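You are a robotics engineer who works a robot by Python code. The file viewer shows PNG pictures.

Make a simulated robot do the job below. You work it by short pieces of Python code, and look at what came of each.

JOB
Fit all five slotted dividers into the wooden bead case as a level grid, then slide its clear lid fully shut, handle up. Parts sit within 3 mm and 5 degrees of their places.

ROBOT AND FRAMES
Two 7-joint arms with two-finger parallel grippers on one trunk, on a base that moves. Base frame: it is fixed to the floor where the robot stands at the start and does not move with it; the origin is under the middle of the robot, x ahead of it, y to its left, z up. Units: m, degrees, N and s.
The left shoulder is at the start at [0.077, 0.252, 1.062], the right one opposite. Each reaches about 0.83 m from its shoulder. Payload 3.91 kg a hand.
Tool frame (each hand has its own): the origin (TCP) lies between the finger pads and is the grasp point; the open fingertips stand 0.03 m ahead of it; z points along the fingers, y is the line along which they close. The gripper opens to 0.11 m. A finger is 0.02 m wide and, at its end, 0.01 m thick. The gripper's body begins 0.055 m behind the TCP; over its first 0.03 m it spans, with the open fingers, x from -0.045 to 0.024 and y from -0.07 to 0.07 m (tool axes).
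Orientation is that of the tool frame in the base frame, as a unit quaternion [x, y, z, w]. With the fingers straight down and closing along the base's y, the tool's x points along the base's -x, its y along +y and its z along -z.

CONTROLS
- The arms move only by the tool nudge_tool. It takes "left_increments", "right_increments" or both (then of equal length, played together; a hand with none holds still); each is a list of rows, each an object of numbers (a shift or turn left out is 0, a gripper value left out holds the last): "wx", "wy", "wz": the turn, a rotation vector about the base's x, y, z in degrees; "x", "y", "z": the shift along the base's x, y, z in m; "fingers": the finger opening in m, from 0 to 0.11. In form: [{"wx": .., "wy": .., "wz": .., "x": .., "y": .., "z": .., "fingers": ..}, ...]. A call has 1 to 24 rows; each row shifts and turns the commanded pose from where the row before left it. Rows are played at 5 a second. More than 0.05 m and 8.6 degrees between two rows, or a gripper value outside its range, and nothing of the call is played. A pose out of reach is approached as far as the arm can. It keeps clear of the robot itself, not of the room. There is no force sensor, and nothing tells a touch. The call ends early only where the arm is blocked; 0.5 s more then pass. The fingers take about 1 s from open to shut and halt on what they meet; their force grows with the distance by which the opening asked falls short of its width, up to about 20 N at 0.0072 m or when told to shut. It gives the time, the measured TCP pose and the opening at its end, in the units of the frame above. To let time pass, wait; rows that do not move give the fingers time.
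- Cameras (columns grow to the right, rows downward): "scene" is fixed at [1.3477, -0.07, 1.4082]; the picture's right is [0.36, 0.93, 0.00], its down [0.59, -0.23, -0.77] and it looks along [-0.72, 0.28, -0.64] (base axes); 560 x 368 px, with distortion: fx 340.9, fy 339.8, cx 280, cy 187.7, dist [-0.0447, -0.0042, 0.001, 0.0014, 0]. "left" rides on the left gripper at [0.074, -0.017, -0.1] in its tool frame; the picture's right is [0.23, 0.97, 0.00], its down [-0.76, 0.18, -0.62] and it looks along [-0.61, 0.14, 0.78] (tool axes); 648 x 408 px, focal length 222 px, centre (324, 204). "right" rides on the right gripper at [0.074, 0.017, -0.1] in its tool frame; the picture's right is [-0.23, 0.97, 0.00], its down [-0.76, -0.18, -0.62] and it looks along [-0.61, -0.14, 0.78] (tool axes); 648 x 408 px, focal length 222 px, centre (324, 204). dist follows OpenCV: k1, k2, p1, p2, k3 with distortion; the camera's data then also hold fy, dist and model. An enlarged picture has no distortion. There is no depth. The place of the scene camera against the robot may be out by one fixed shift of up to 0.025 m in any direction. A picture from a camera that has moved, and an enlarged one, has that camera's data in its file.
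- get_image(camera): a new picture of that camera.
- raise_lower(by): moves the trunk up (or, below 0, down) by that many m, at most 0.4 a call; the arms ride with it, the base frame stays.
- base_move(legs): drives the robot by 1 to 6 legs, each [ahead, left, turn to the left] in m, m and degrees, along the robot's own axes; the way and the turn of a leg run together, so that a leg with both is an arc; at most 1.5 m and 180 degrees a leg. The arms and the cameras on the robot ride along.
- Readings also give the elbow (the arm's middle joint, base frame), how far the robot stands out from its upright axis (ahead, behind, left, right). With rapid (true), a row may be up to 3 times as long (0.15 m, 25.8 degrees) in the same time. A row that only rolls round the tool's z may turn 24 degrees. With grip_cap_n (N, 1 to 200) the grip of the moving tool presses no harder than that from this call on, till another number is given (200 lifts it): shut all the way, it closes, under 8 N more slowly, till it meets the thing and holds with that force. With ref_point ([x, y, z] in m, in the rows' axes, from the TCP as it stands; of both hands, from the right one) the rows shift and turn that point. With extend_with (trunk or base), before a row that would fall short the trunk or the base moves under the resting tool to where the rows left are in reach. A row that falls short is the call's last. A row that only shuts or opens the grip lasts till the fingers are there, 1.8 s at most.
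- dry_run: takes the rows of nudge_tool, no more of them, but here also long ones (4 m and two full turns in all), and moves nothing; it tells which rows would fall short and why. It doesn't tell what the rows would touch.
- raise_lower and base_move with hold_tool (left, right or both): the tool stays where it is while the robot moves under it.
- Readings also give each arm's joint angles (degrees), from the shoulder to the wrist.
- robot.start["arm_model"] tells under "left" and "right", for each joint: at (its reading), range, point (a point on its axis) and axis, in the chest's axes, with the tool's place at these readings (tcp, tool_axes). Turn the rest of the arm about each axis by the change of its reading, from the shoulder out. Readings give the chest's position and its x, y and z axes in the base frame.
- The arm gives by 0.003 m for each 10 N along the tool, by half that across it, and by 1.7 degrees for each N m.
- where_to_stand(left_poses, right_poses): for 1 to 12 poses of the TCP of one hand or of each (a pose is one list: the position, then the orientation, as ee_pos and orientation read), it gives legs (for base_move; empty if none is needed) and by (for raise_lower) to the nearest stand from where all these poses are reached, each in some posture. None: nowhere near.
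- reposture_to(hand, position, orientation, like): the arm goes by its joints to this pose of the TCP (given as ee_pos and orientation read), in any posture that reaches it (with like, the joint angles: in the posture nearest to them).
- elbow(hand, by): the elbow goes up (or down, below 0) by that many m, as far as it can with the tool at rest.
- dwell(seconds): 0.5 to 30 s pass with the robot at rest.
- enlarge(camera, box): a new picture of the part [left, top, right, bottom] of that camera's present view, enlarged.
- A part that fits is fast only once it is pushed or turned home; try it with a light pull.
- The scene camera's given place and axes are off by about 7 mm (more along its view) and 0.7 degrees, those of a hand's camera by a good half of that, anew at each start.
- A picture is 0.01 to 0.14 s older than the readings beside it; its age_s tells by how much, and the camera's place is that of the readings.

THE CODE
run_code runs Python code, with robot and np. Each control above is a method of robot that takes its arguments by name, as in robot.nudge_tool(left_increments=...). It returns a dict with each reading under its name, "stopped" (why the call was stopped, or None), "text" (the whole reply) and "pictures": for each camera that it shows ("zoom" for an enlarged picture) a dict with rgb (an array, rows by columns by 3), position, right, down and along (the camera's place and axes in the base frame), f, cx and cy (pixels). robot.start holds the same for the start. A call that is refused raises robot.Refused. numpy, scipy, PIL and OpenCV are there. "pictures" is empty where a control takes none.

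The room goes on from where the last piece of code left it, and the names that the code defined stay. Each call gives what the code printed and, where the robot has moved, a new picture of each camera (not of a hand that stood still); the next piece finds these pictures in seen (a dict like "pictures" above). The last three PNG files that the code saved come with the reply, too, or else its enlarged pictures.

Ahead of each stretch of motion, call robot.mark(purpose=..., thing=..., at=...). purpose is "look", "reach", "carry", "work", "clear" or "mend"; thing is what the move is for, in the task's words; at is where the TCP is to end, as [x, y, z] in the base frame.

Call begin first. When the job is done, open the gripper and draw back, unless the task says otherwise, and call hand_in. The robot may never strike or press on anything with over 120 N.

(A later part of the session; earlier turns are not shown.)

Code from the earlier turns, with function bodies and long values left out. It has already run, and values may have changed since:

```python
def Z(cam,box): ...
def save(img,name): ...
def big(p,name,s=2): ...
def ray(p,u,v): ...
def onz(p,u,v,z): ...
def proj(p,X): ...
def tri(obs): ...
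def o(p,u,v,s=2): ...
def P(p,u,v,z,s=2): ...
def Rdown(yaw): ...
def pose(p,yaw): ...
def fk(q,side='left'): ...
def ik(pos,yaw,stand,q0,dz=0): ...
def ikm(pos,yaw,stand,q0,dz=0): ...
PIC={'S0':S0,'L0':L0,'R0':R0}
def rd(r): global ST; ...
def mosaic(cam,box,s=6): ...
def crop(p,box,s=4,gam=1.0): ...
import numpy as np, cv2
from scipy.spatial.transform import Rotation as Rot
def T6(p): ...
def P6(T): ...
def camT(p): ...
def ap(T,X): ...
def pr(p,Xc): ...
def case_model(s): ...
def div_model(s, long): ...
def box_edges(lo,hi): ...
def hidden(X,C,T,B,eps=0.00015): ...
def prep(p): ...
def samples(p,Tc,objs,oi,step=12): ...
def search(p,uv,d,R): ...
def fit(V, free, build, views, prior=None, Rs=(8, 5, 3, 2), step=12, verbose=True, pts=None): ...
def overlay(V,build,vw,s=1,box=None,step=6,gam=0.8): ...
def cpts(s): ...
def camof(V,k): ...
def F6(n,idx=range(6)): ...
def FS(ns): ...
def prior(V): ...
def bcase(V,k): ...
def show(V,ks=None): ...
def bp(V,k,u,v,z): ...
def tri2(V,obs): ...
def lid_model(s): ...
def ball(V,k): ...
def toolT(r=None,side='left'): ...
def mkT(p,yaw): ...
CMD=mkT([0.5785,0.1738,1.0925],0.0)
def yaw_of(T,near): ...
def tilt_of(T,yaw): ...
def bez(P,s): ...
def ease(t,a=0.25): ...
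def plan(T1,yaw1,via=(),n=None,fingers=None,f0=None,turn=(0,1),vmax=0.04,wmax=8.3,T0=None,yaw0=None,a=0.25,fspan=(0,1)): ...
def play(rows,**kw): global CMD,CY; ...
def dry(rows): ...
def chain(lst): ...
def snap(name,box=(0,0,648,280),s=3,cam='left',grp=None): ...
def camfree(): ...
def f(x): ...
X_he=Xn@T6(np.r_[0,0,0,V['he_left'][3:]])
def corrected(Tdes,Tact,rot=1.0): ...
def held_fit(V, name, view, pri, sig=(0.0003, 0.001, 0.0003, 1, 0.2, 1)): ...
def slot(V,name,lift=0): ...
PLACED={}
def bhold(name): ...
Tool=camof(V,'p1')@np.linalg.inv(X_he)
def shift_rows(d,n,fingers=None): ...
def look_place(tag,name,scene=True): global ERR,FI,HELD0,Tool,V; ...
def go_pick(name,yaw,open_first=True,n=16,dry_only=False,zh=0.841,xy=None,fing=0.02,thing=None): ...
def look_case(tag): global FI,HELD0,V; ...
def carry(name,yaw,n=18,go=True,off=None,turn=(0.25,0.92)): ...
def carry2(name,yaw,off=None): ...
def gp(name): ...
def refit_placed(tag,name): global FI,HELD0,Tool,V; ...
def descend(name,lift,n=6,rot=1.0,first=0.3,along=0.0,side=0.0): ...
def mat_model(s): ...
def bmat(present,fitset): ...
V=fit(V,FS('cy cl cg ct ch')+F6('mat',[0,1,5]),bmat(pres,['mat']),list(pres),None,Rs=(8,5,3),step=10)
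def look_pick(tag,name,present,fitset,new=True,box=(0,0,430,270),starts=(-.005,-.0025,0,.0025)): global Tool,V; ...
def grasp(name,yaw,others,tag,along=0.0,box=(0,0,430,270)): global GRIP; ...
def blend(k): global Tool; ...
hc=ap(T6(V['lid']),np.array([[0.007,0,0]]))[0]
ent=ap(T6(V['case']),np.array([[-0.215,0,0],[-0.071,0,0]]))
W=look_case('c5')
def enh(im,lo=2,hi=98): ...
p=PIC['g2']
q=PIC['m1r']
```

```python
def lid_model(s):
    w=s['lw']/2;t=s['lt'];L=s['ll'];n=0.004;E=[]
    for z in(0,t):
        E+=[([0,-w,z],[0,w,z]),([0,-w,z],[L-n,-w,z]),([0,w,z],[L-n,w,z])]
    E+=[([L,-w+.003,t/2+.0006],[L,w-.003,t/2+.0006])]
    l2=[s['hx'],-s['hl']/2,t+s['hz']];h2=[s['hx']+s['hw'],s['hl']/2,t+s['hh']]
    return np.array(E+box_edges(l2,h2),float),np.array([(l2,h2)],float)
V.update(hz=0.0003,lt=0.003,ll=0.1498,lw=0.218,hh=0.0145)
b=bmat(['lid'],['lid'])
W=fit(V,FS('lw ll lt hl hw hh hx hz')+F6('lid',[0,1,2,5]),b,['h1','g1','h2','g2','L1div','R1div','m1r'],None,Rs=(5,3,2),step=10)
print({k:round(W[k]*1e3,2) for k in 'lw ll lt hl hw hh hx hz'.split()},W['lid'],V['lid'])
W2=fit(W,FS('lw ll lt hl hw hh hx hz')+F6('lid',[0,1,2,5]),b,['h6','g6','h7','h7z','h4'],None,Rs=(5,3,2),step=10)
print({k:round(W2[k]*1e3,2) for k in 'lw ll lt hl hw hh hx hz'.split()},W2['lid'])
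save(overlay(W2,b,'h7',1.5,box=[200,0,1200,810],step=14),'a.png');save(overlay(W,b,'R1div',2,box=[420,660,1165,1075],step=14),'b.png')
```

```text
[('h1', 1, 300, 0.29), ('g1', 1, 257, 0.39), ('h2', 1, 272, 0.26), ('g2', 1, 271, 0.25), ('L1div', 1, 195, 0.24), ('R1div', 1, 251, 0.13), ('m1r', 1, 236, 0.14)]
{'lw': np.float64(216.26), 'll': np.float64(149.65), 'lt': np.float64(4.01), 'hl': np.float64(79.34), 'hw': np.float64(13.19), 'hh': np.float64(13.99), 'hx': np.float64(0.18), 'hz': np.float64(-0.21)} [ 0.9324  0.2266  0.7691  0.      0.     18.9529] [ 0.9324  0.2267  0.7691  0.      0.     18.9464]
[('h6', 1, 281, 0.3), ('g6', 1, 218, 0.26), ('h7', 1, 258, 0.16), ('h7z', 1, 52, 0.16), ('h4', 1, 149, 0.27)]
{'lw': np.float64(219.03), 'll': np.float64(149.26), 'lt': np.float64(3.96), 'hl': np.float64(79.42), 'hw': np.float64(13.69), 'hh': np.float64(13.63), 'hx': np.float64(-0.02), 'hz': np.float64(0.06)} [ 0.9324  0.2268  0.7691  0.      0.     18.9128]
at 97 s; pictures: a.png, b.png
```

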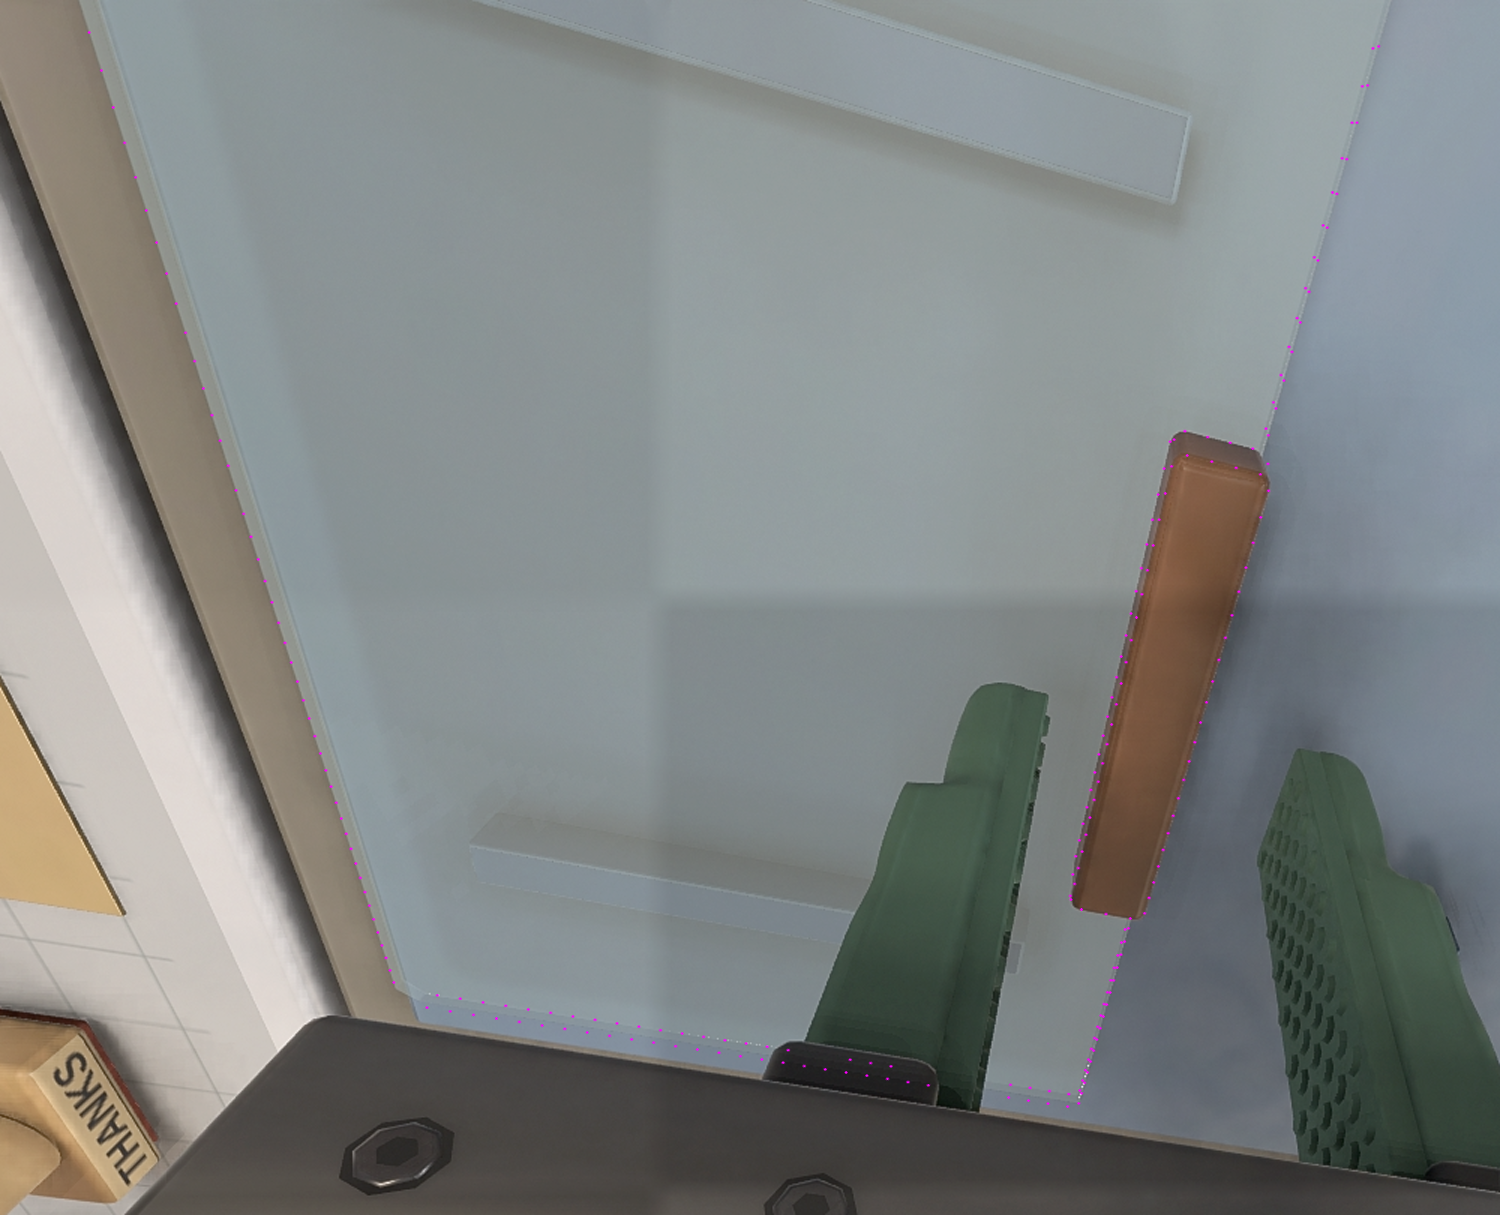

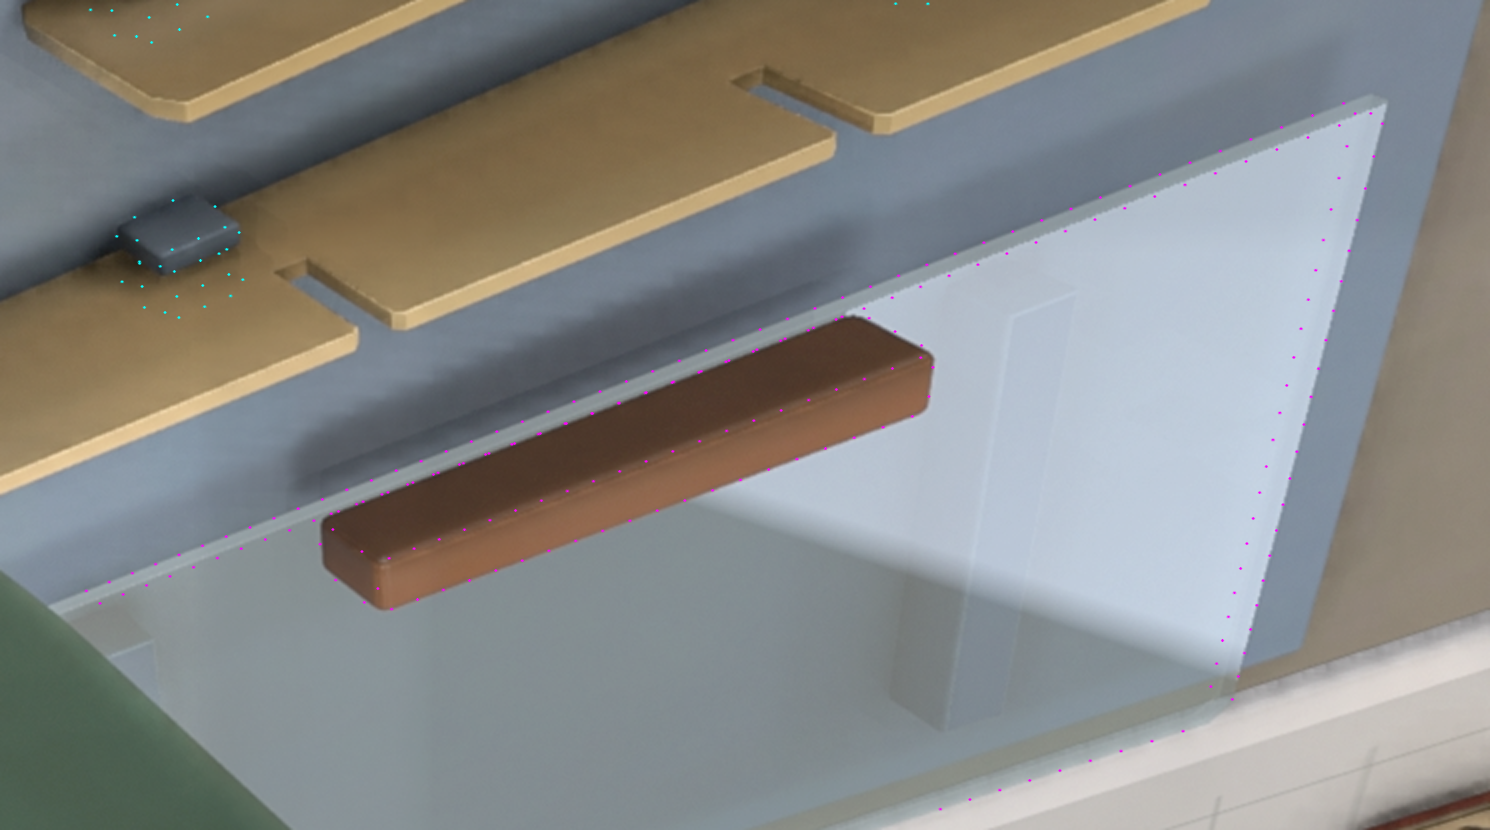

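```python
A=bp(V,'m1r',981.6,604.2,0.7692);print('corner',ap(np.linalg.inv(T6(V['lid'])),A[None]))
for t in(.002,.0025,.003,.0035,.004): print(t,pr(PIC['m1r'],ap(np.linalg.inv(camof(V,'m1r')),(A+[0,0,t])[None])))
print('want',989.4,607.7)
# side edges in the close view: top and bottom lines
for uv in [(440+(935-600)/2,1140+370/2),(440+(920-600)/2,1140+390/2),(440+(858-600)/2,1140+355/2),(440+(880-600)/2,1140+336/2)]:
    print([ap(np.linalg.inv(T6(V['lid'])),bp(V,'h7z',*uv,z)[None])[0].round(4) for z in(0.7692,0.7707,0.7722)])
```

```text
corner [[0.0007 0.1098 0.0001]]
0.002 [[988.4383 606.6923]]
0.0025 [[990.1572 607.3187]]
0.003 [[991.8799 607.9466]]
0.0035 [[993.6065 608.5758]]
0.004 [[995.3368 609.2065]]
want 989.4 607.7
[array([0.1453, 0.1096, 0.0001]), array([0.1441, 0.1079, 0.0016]), array([0.143 , 0.1062, 0.0031])]
[array([0.147 , 0.1123, 0.0001]), array([0.1458, 0.1106, 0.0016]), array([0.1447, 0.1089, 0.0031])]
[array([0.151 , 0.1093, 0.0001]), array([0.1498, 0.1076, 0.0016]), array([0.1487, 0.1059, 0.0031])]
[array([0.1488, 0.1066, 0.0001]), array([0.1477, 0.1049, 0.0016]), array([0.1465, 0.1033, 0.0031])]
at 97 s; pictures: none, as the robot has not moved
```

```python
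V.update(lt=0.003,lw=0.2183,ll=0.1495,hl=.0794,hw=.0135,hh=.0148,hx=0.0001,hz=0.0009);V['lid']=W2['lid'].copy()
V=fit(V,F6('lid',[0,1,5]),bmat(['lid'],['lid']),['h7','h7z','h6'],None,Rs=(3,2),step=10);print(V['lid'])
des=mkT(np.r_[ap(T6(V['lid']),np.array([[0.0069,0,0]]))[0][:2],0.8036],V['lid'][5]+90)
Tool[2,3]=CMD[2,3]+0.0035
G=corrected(des,Tool,0.7);print(G[:3,3]-CMD[:3,3])
robot.mark(purpose='reach',thing='handle of the clear lid',at=list(map(float,G[:3,3])))
rows=plan(G,109,via=[np.r_[G[:2,3],G[2,3]+0.022]],n=5,fingers=0.024,f0=0.034,turn=(0,0.6))
r=play(rows+[{'fingers':0.0}])
look_pick('g7','lid',['lid'],['mat'],box=(0,0,640,270))
Vl=fit(V,F6('lid',[0,1,2,3,4,5]),bmat(['lid'],['lid']),['g7'],lambda W:(W['lid']-V['lid'])/[.002,.002,.0005,.2,.5,1],Rs=(8,4,2),step=10);print((Vl['lid']-V['lid'])*[1e3,1e3,1e3,1,1,1])
GRIP=np.linalg.inv(Tool)@T6(Vl['lid']);print(P6(GRIP)*[1e3,1e3,1e3,1,1,1])
save(overlay(Vl,bmat(['lid'],['lid']),'g7',1,step=14),'a.png')
```

```text
[('h7', 1, 282, 0.64), ('h7z', 1, 55, 0.49), ('h6', 1, 319, 0.99)]
[ 0.9325  0.2267  0.7691  0.      0.     18.9   ]
[ 0.0009 -0.0004 -0.0301]
stopped None t 99.3 L [0.9385 0.2269 0.8001] [ 0.814 -0.581  0.002  0.   ] 0.0135 q [-49.5, 145.5, 55.6, 56.2, -66.6, 69.6, -55.7] el [0.6475, 0.2799, 1.0874]
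cmd [0.9371 0.2267 0.8001] 108.57 meas-cmd mm [1.4 0.2 0. ] deg [-0.08 -0.05  0.4 ]
-0.005 0.301 [-0.0077 -0.0007 -0.0015  0.0483  0.0797 -0.0138]
-0.0025 0.585 [-0.0032  0.0001 -0.0009  0.0115  0.111   0.0297]
0 0.591 [-0.0032  0.0002 -0.0009  0.0289  0.1238  0.0352]
0.0025 0.228 [ 0.0024  0.0005  0.001  -0.046   0.1112  0.0425]
tool [0.9403 0.2296 0.8038] -cmd [3.159  2.8263 3.6782] yaw 109.02393874649549 0.45594139232957787 [ 0.1033  0.2924 -0.0003]
lid in tool [  -0.046     8.398    34.6356 -179.7078   -0.1039  -89.8761]
[('g7', 1, 123, 0.24)]
[ 1.7245  0.419   0.0096 -0.0914  0.036  -0.0902]
[   0.1201    6.6311   34.6301 -179.7994   -0.1404  -89.7861]
at 99 s; pictures: scene, left, a.png
```

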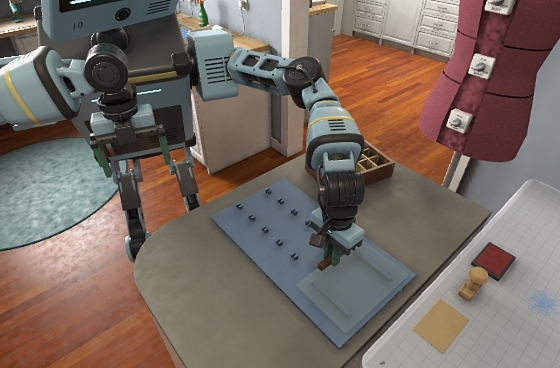

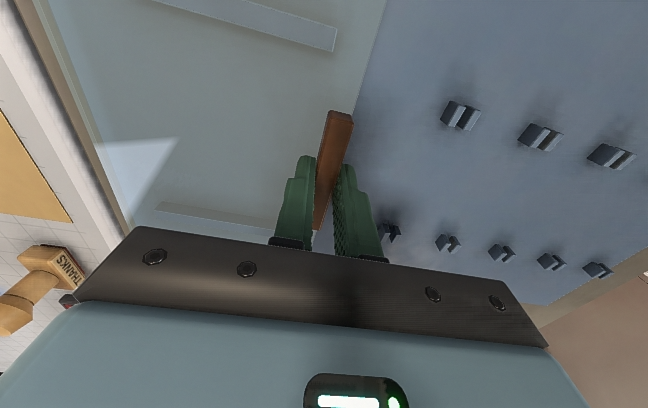

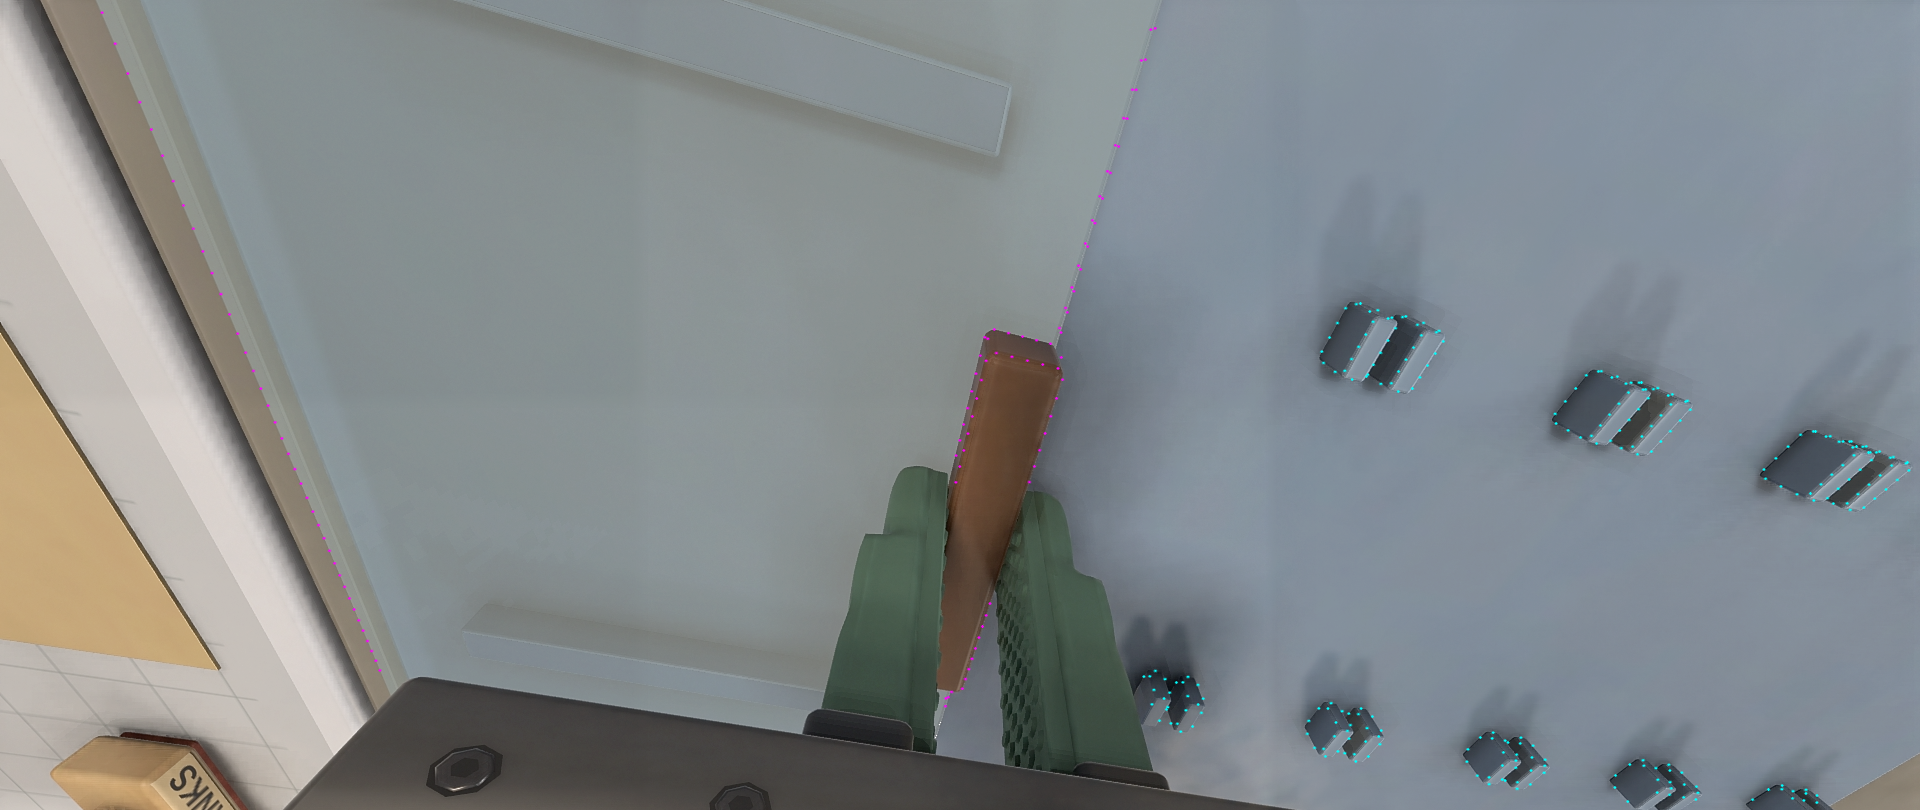

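```python
GRIP0=GRIP.copy()
robot.mark(purpose='carry',thing='clear lid to the grooves of the bead case',at=[0.412,0.433,0.829])
r=play(shift_rows([0,0,0.03],5,0.0))
def lid_in_hand(tag,pri,Rs=(25,12,6,3,2),free=(1,),verbose=True):
    # rotation about the handle's axis plus small shifts
    W=dict(V);W['grip']=np.zeros(6);mod=lid_model(V);C=T6([.007,0,.011,0,0,0]);Ci=np.linalg.inv(C)
    def b(W,k):
        Tc=camof(W,k);return PIC[k],Tc,[(Tc@np.linalg.inv(X_he)@pri@C@T6(W['grip'])@Ci,)+mod],[0]
    W=fit(W,F6('grip'),b,[tag],lambda W:W['grip']/np.array([.0003,.0003,.0003,.5,5,.5]),Rs=Rs,step=10,verbose=verbose)
    print('grip change',W['grip']*[1e3,1e3,1e3,1,1,1]);save(overlay(W,b,tag,1,step=14),'c.png')
    return pri@C@T6(W['grip'])@Ci
snap('l1',box=(0,0,430,270))
GRIP=lid_in_hand('l1',GRIP0)
```

```text
stopped None t 100.7 L [0.9379 0.2264 0.8293] [ 0.814 -0.581  0.001  0.   ] 0.0135 q [-46.2, 145.0, 55.3, 57.3, -65.8, 72.2, -55.5] el [0.6437, 0.2845, 1.1003]
cmd [0.9371 0.2267 0.8301] 108.57 meas-cmd mm [ 0.8 -0.3 -0.8] deg [-0.02  0.05  0.4 ]
[('l1', 0, 134, 0.19)]
grip change [ 0.1103 -0.0451  0.2183  0.0673  0.0471  0.1827]
at 101 s; pictures: scene, left, c.png
```

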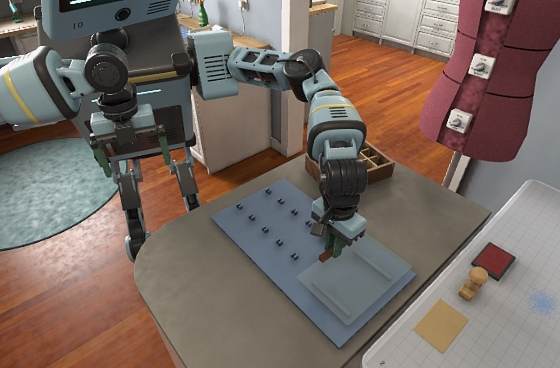

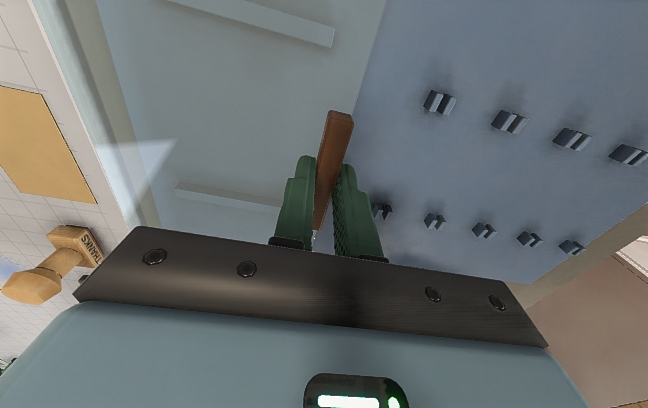

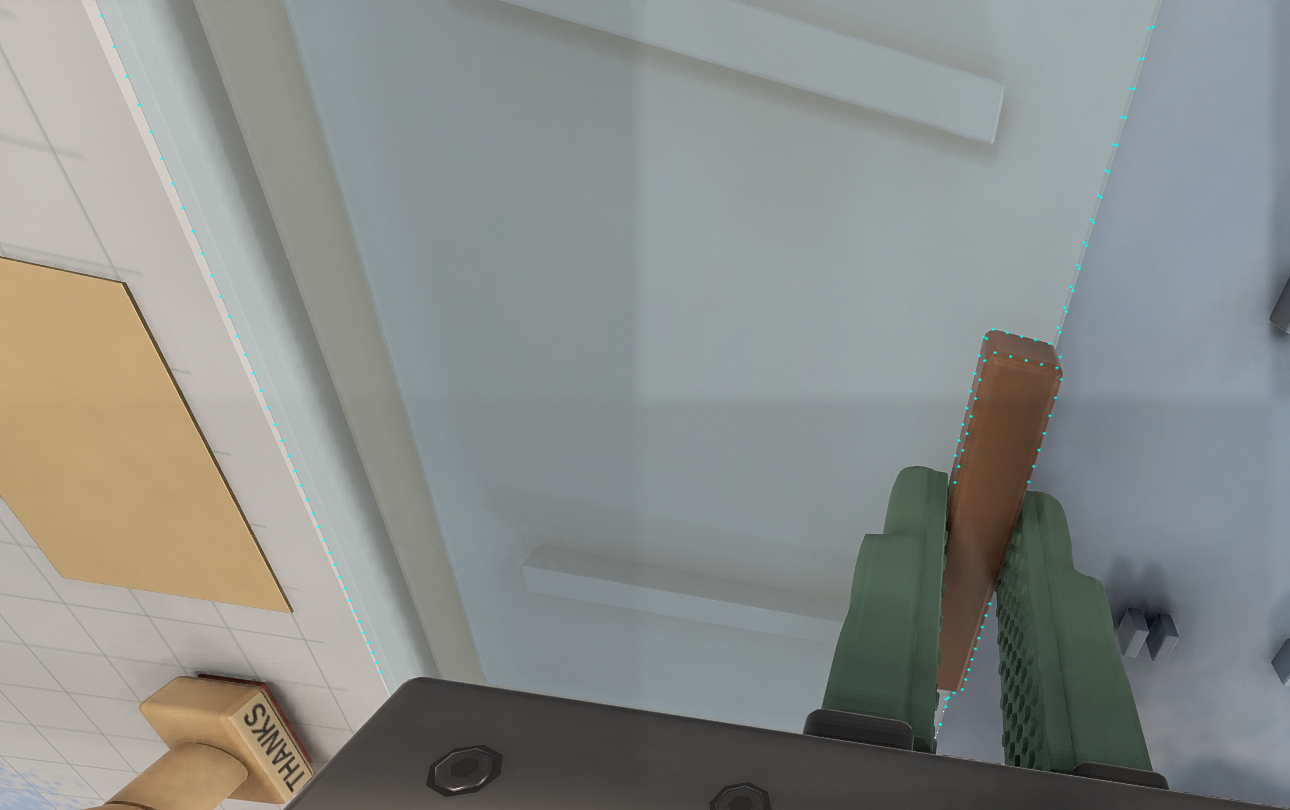

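```python
def lidpose(V,unose,dz=0.0,side=0.0,pitch=0.0):
    return T6(V['case'])@T6([unose,side,V['hf']+dz,0,pitch,0])@T6([-V['ll'],0,0,0,0,0])
OFFP=np.array([0.0003,0.0012,0.0036]);OFFY=0.3
des=lidpose(V,-0.092,0.002)@np.linalg.inv(GRIP)
H=des.copy();H[:3,3]-=OFFP;H[:3,:3]=Rot.from_euler('z',-OFFY,degrees=True).as_matrix()@H[:3,:3]
print(H[:3,3],yaw_of(H,96),np.degrees(tilt_of(H,yaw_of(H,96))))
p0=CMD[:3,3].copy();p1=H[:3,3]
rows=plan(H,96,via=[p0+[-0.08,0.03,0.07],[0.6,0.38,0.90],p1+[-0.01,0,0.08],p1+[-0.012,0,0.05],p1+[-0.004,0,0.025]],turn=(0.05,0.75),n=24,vmax=0.049,a=0.2,fingers=0.0)
print(len(rows))
T=CMD.copy();T[:3,3]+=OFFP
gx,gy=np.meshgrid(np.linspace(0,V['ll'],30),np.linspace(-.109,.109,30));LP=np.c_[gx.ravel(),gy.ravel(),0*gx.ravel()]
for w in rows:
    T[:3,3]+=[w[c] for c in 'xyz'];T[:3,:3]=Rot.from_rotvec([w['wx'],w['wy'],w['wz']],degrees=True).as_matrix()@T[:3,:3]
    Q=ap(np.linalg.inv(T6(V['case']))@T@GRIP,LP);d=np.maximum(np.abs(Q[:,:2])-[V['a'],V['b']],0);dz=np.maximum(Q[:,2]-V['hs'],0)
    print(T[:3,3],'gap mm',round(1e3*np.sqrt((d**2).sum(1)+dz**2).min(),1),'step',round(1e3*np.linalg.norm([w[c] for c in 'xyz'])))
dry(rows)
```

```text
[0.392  0.4317 0.8306] 95.34559760741338 [ 0.1867  0.2684 -0.0004]
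30
[0.9357 0.2286 0.8351] gap mm 179.1 step 2
[0.9303 0.2307 0.8393] gap mm 173.5 step 7
[0.92   0.2348 0.8458] gap mm 163.3 step 13
[0.9033 0.2417 0.854 ] gap mm 147.6 step 20
[0.8785 0.2521 0.8632] gap mm 125.5 step 28
[0.8442 0.2665 0.8725] gap mm 97.2 step 38
[0.803  0.2836 0.8806] gap mm 67.1 step 45
[0.7594 0.3012 0.8869] gap mm 48.3 step 47
[0.7149 0.3188 0.8917] gap mm 50.9 step 48
[0.6707 0.3358 0.8952] gap mm 54.3 step 47
[0.6279 0.3518 0.8974] gap mm 56.4 step 46
[0.5875 0.3665 0.8985] gap mm 57.5 step 43
[0.5501 0.3797 0.8986] gap mm 57.6 step 40
[0.5165 0.3913 0.8978] gap mm 56.7 step 36
[0.4868 0.4012 0.896 ] gap mm 55.0 step 31
[0.4615 0.4095 0.8935] gap mm 52.5 step 27
[0.4404 0.4162 0.8902] gap mm 49.2 step 22
[0.4235 0.4215 0.8862] gap mm 45.3 step 18
[0.4106 0.4255 0.8817] gap mm 40.7 step 14
[0.4012 0.4284 0.8766] gap mm 35.8 step 11
[0.395  0.4304 0.8711] gap mm 31.7 step 9
[0.3913 0.4316 0.8652] gap mm 27.4 step 7
[0.3897 0.4324 0.8592] gap mm 23.1 step 6
[0.3895 0.4327 0.853 ] gap mm 18.7 step 6
[0.3901 0.4329 0.8472] gap mm 15.1 step 6
[0.3908 0.4329 0.8425] gap mm 13.1 step 5
[0.3915 0.4329 0.8389] gap mm 12.3 step 4
[0.3919 0.4329 0.8363] gap mm 11.9 step 3
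[0.3922 0.4329 0.8347] gap mm 11.6 step 2
[0.3923 0.4329 0.8342] gap mm 11.5 step 1
every row is in reach
at 101 s; pictures: scene
```

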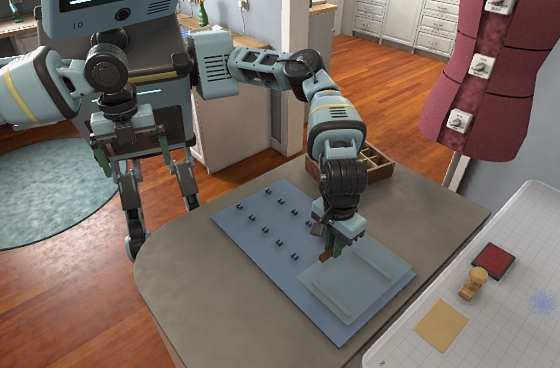

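```python
P=[p0,p0+[-0.08,0.03,0.07],[0.6,0.38,0.90],p1+[-0.01,0,0.08],p1+[-0.012,0,0.05],p1+[-0.004,0,0.025],p1]
ss=np.linspace(0,1,600);C=np.array([bez(P,s) for s in ss]);al=np.r_[0,np.cumsum(np.linalg.norm(np.diff(C,axis=0),axis=1))]
N=24;t=np.arange(N+1)/N;v=np.interp((np.arange(N)+.5)/N,[0,0.25,0.5,0.8,1],[0.05,1,1,0.35,0.06]);e=np.r_[0,np.cumsum(v)]/v.sum()
pos=np.stack([np.interp(e*al[-1],al,C[:,i]) for i in range(3)],1);dp=np.diff(pos,axis=0)
dR=Rot.from_matrix(H[:3,:3]@CMD[:3,:3].T).as_rotvec(degrees=True);w=np.diff(ease(np.clip((t-0.05)/0.7,0,1)))
rows=[dict(zip(['x','y','z','wx','wy','wz','fingers'],map(float,np.r_[dp[i],dR*w[i],0.0]))) for i in range(N)]
print(np.linalg.norm(dp,axis=1).round(3))
r=play(rows)
def blid(fi):
    def b(W,k):
        mL=div_model(W,True);mS=div_model(W,False)
        objs=[(T6(W['case']),)+case_model(W),(LID0@T6(W['held']),)+lid_model(W)]
        for n in PLACED: objs.append((slot(W,n)@T6(W['pl_'+n]),)+(mL if n[0]=='L' else mS))
        return PIC[k],camof(W,k),objs,fi
    return b
snap('e1',box=(0,0,430,270));snap('e1s',box=(270,112,402,200),s=6,cam='scene')
V['held']=np.zeros(6);LID0=des
W=fit(V,F6('case',[0,1,5]),blid([0]),['e1s'],None,Rs=(6,3,2));print('case moved',(W['case']-V['case'])*[1e3,1e3,1e3,1,1,1]);V=W
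save(overlay(V,blid([0]),'e1',1,step=14),'a.png');save(overlay(V,blid([0]),'e1s',2,step=10),'b.png')
```

```text
[0.005 0.012 0.019 0.025 0.032 0.039 0.042 0.042 0.042 0.042 0.042 0.042 0.04  0.036 0.033 0.029 0.025 0.021 0.017 0.014 0.011 0.009 0.006 0.004]
stopped None t 105.9 L [0.3917 0.4312 0.8283] [ 0.741 -0.672  0.001  0.   ] 0.0135 q [-43.7, 33.1, 80.2, 130.2, -100.0, 95.9, -100.7] el [0.1055, 0.3156, 0.9955]
cmd [0.392  0.4317 0.8306] 95.35 meas-cmd mm [-0.3 -0.5 -2.3] deg [0.17 0.13 0.25]
[('e1s', 0, 340, 0.35)]
case moved [ 0.1801 -0.0177  0.      0.      0.     -0.0425]
at 106 s; pictures: scene, left, a.png, b.png
```

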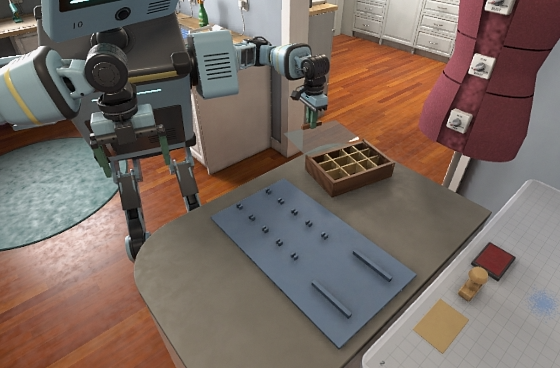

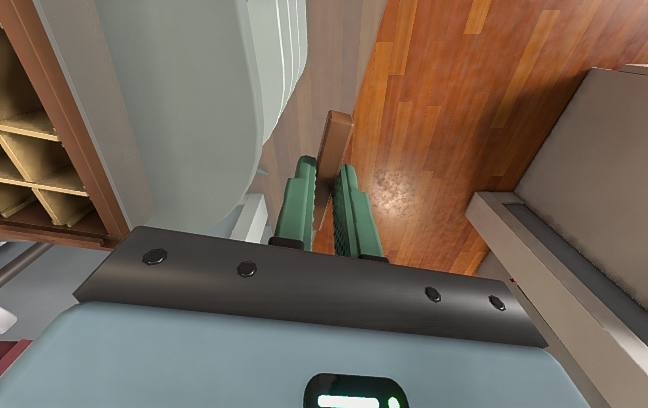

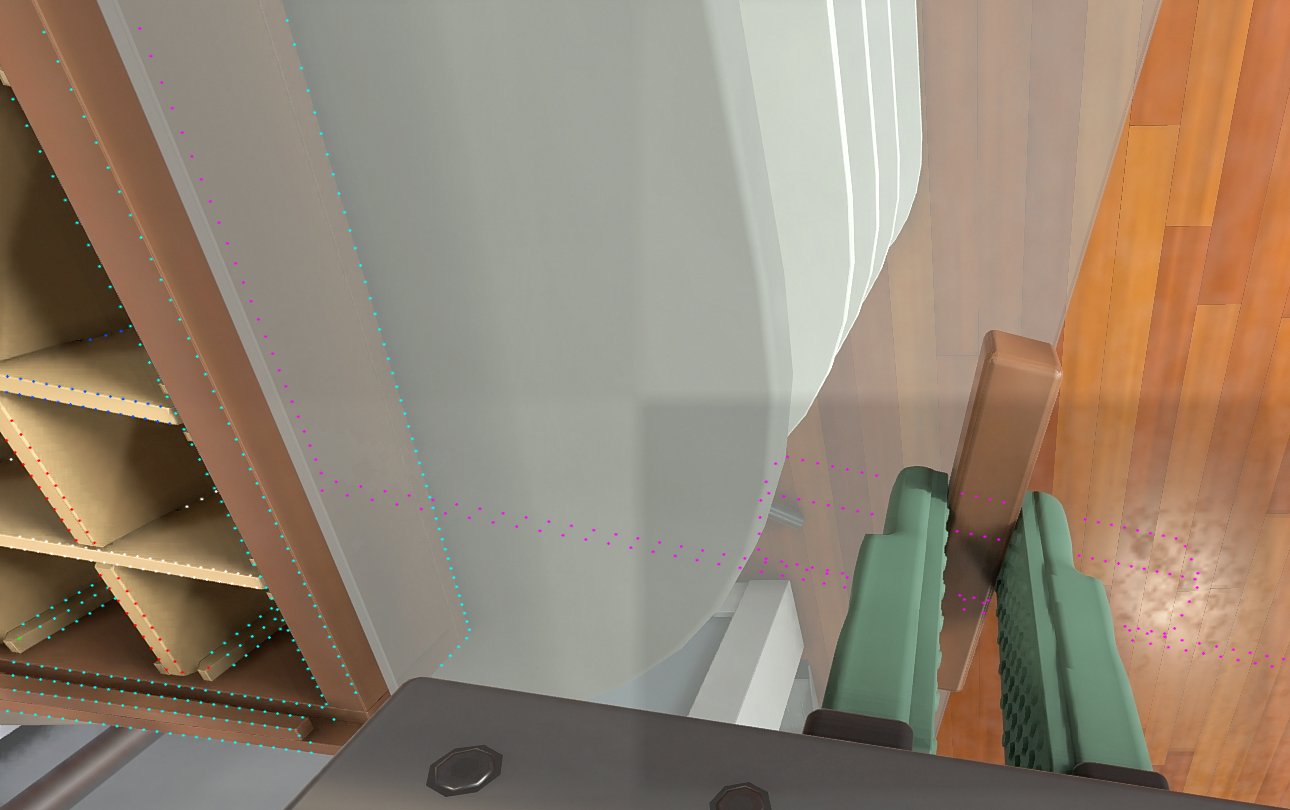

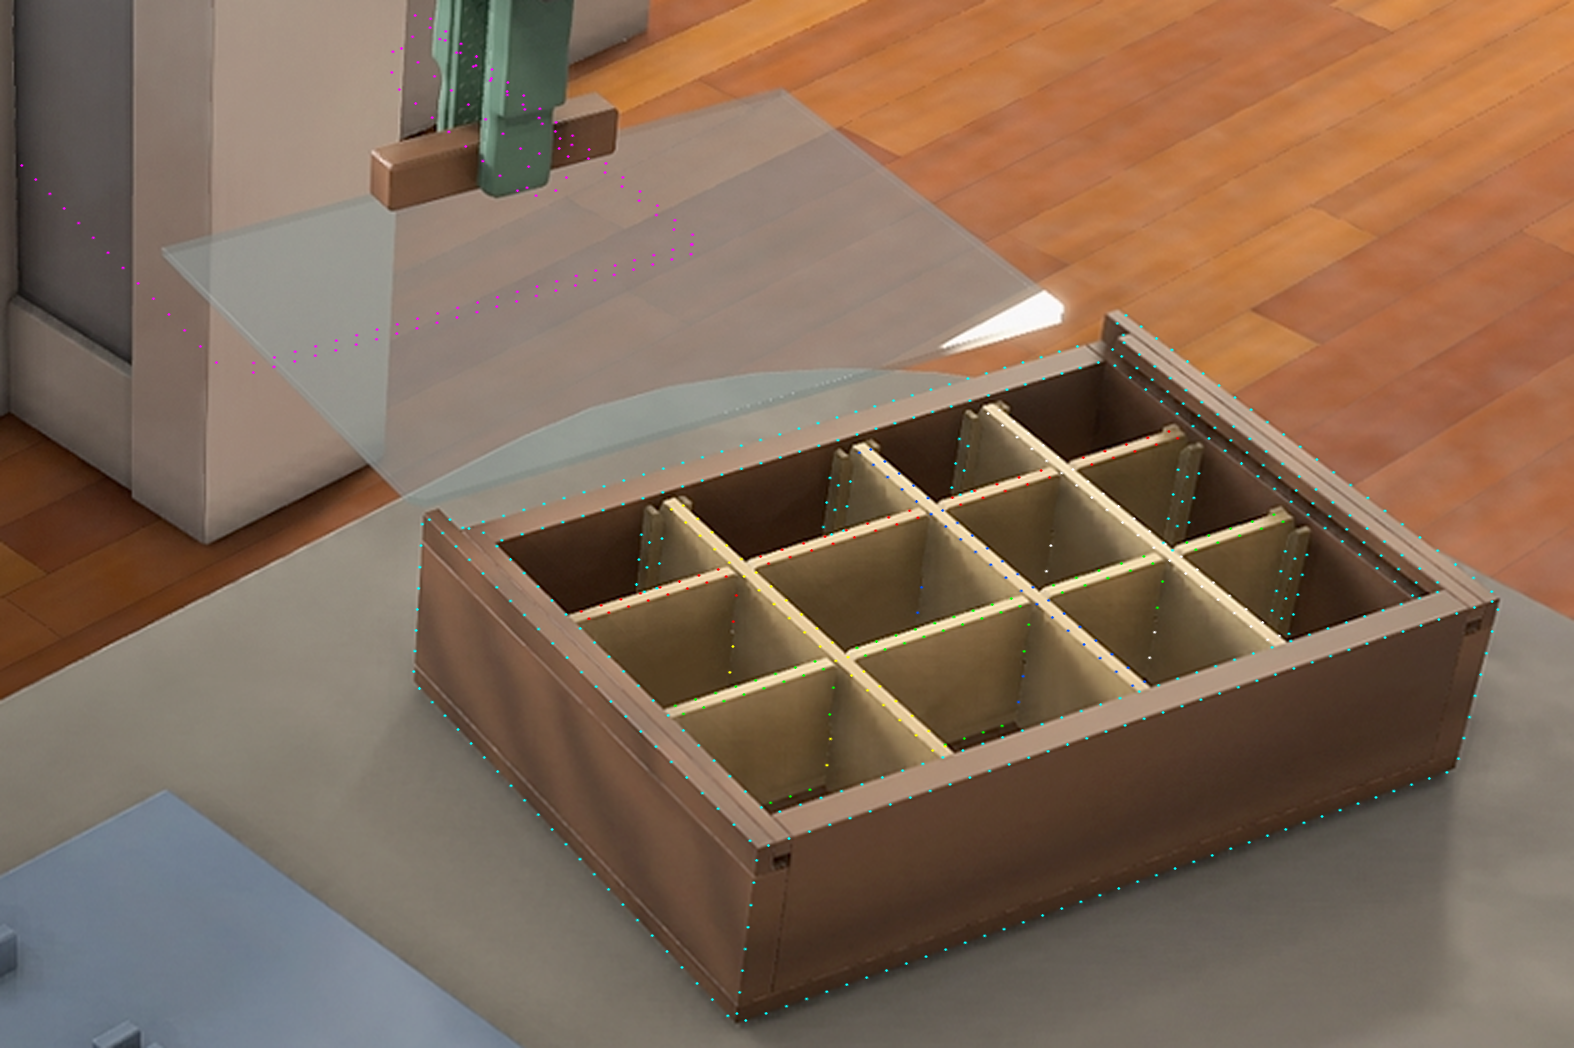

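```python
def look_lid(tag,new=True,pred=None,sbox=(270,112,402,200)):
    global V,Tool,LID0,LID,GRIP
    if new: snap(tag,box=(0,0,430,270));snap(tag+'s',box=sbox,s=6,cam='scene')
    Tp=CMD.copy();Tp[:3,3]+=OFFP;LID0=Tp@GRIP if pred is None else pred;V['held']=np.zeros(6)
    W=fit(V,F6('case',[0,1,5]),blid([0]),[tag+'s'],None,Rs=(8,4,2));print('case moved',(W['case']-V['case'])*[1e3,1e3,1e3,1,1,1]);V=W
    V['n_'+tag]=np.array([-0.001,0,0,0,0,0.])
    V=fit(V,F6('n_'+tag),blid([0,2,3,4,5,6]),[tag],lambda W:W['n_'+tag]/[.002,.002,.002,.2,.2,.2]*2,Rs=(10,6,3,2),step=10);print('n',V['n_'+tag],V['_sd'])
    Tool=camof(V,tag)@np.linalg.inv(X_he);print('tool-cmd',(Tool[:3,3]-CMD[:3,3])*1e3,Rot.from_matrix(Tool[:3,:3]@CMD[:3,:3].T).as_rotvec(degrees=True))
    if pred is None:
        G=lid_in_hand(tag,GRIP,Rs=(8,4,2));LID0=Tool@G
    def rep(T,s):
        Q=np.linalg.inv(T6(V['case']))@T;pts=ap(Q,np.array([[V['ll'],-.106,0],[V['ll'],.106,0],[0,0,0]]))-[0,0,V['hf']]
        print(s,'nose -v, nose +v, tail (u,v,dz):',(pts*1e3).round(2).tolist(),'rpy',P6(Q)[3:].round(2))
    rep(LID0,'hand cam')
    W=fit(V,F6('held'),blid([1]),[tag,tag+'s'],lambda W:W['held']/[.001,.001,.001,.3,.3,.3],Rs=(4,3,2),step=8)
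    LID=LID0@T6(W['held']);rep(LID,'both');print(W['_sd'])
    save(overlay(W,blid([0]),tag,1,step=14),'a.png');save(overlay(W,blid([0]),tag+'s',2,step=10),'b.png')
look_lid('e1',new=False)
```

```text
[('e1s', 0, 340, 0.35)]
case moved [-0.0003 -0.0002  0.      0.      0.     -0.    ]
[('e1', 0, 302, 0.39), ('e1', 2, 1, 1.39), ('e1', 3, 54, 0.87), ('e1', 4, 32, 0.17), ('e1', 5, 50, 0.76)]
n [-0.0004 -0.     -0.0009 -0.0321  0.2022 -0.0022] [0.0002 0.0002 0.0002 0.0514 0.0392 0.0438]
tool-cmd [0.6711 0.4532 2.8917] [0.025  0.1114 0.3221]
[('e1', 0, 132, 0.36)]
grip change [ 0.0282 -0.0568  0.3975 -0.0506  0.2591 -0.0911]
hand cam nose -v, nose +v, tail (u,v,dz): [[-92.02, -107.03, 0.8], [-91.92, 104.97, 0.75], [-241.47, -0.96, 1.73]] rpy [-0.02  0.37 -0.03]
[('e1', 1, 150, 0.51), ('e1s', 1, 220, 0.57)]
both nose -v, nose +v, tail (u,v,dz): [[-92.14, -106.94, 0.97], [-91.92, 105.06, 0.73], [-241.53, -0.78, 0.86]] rpy [-0.07  0.   -0.06]
[0.     0.0001 0.0001 0.0415 0.0606 0.0335]
at 106 s; pictures: c.png, a.png, b.png
```

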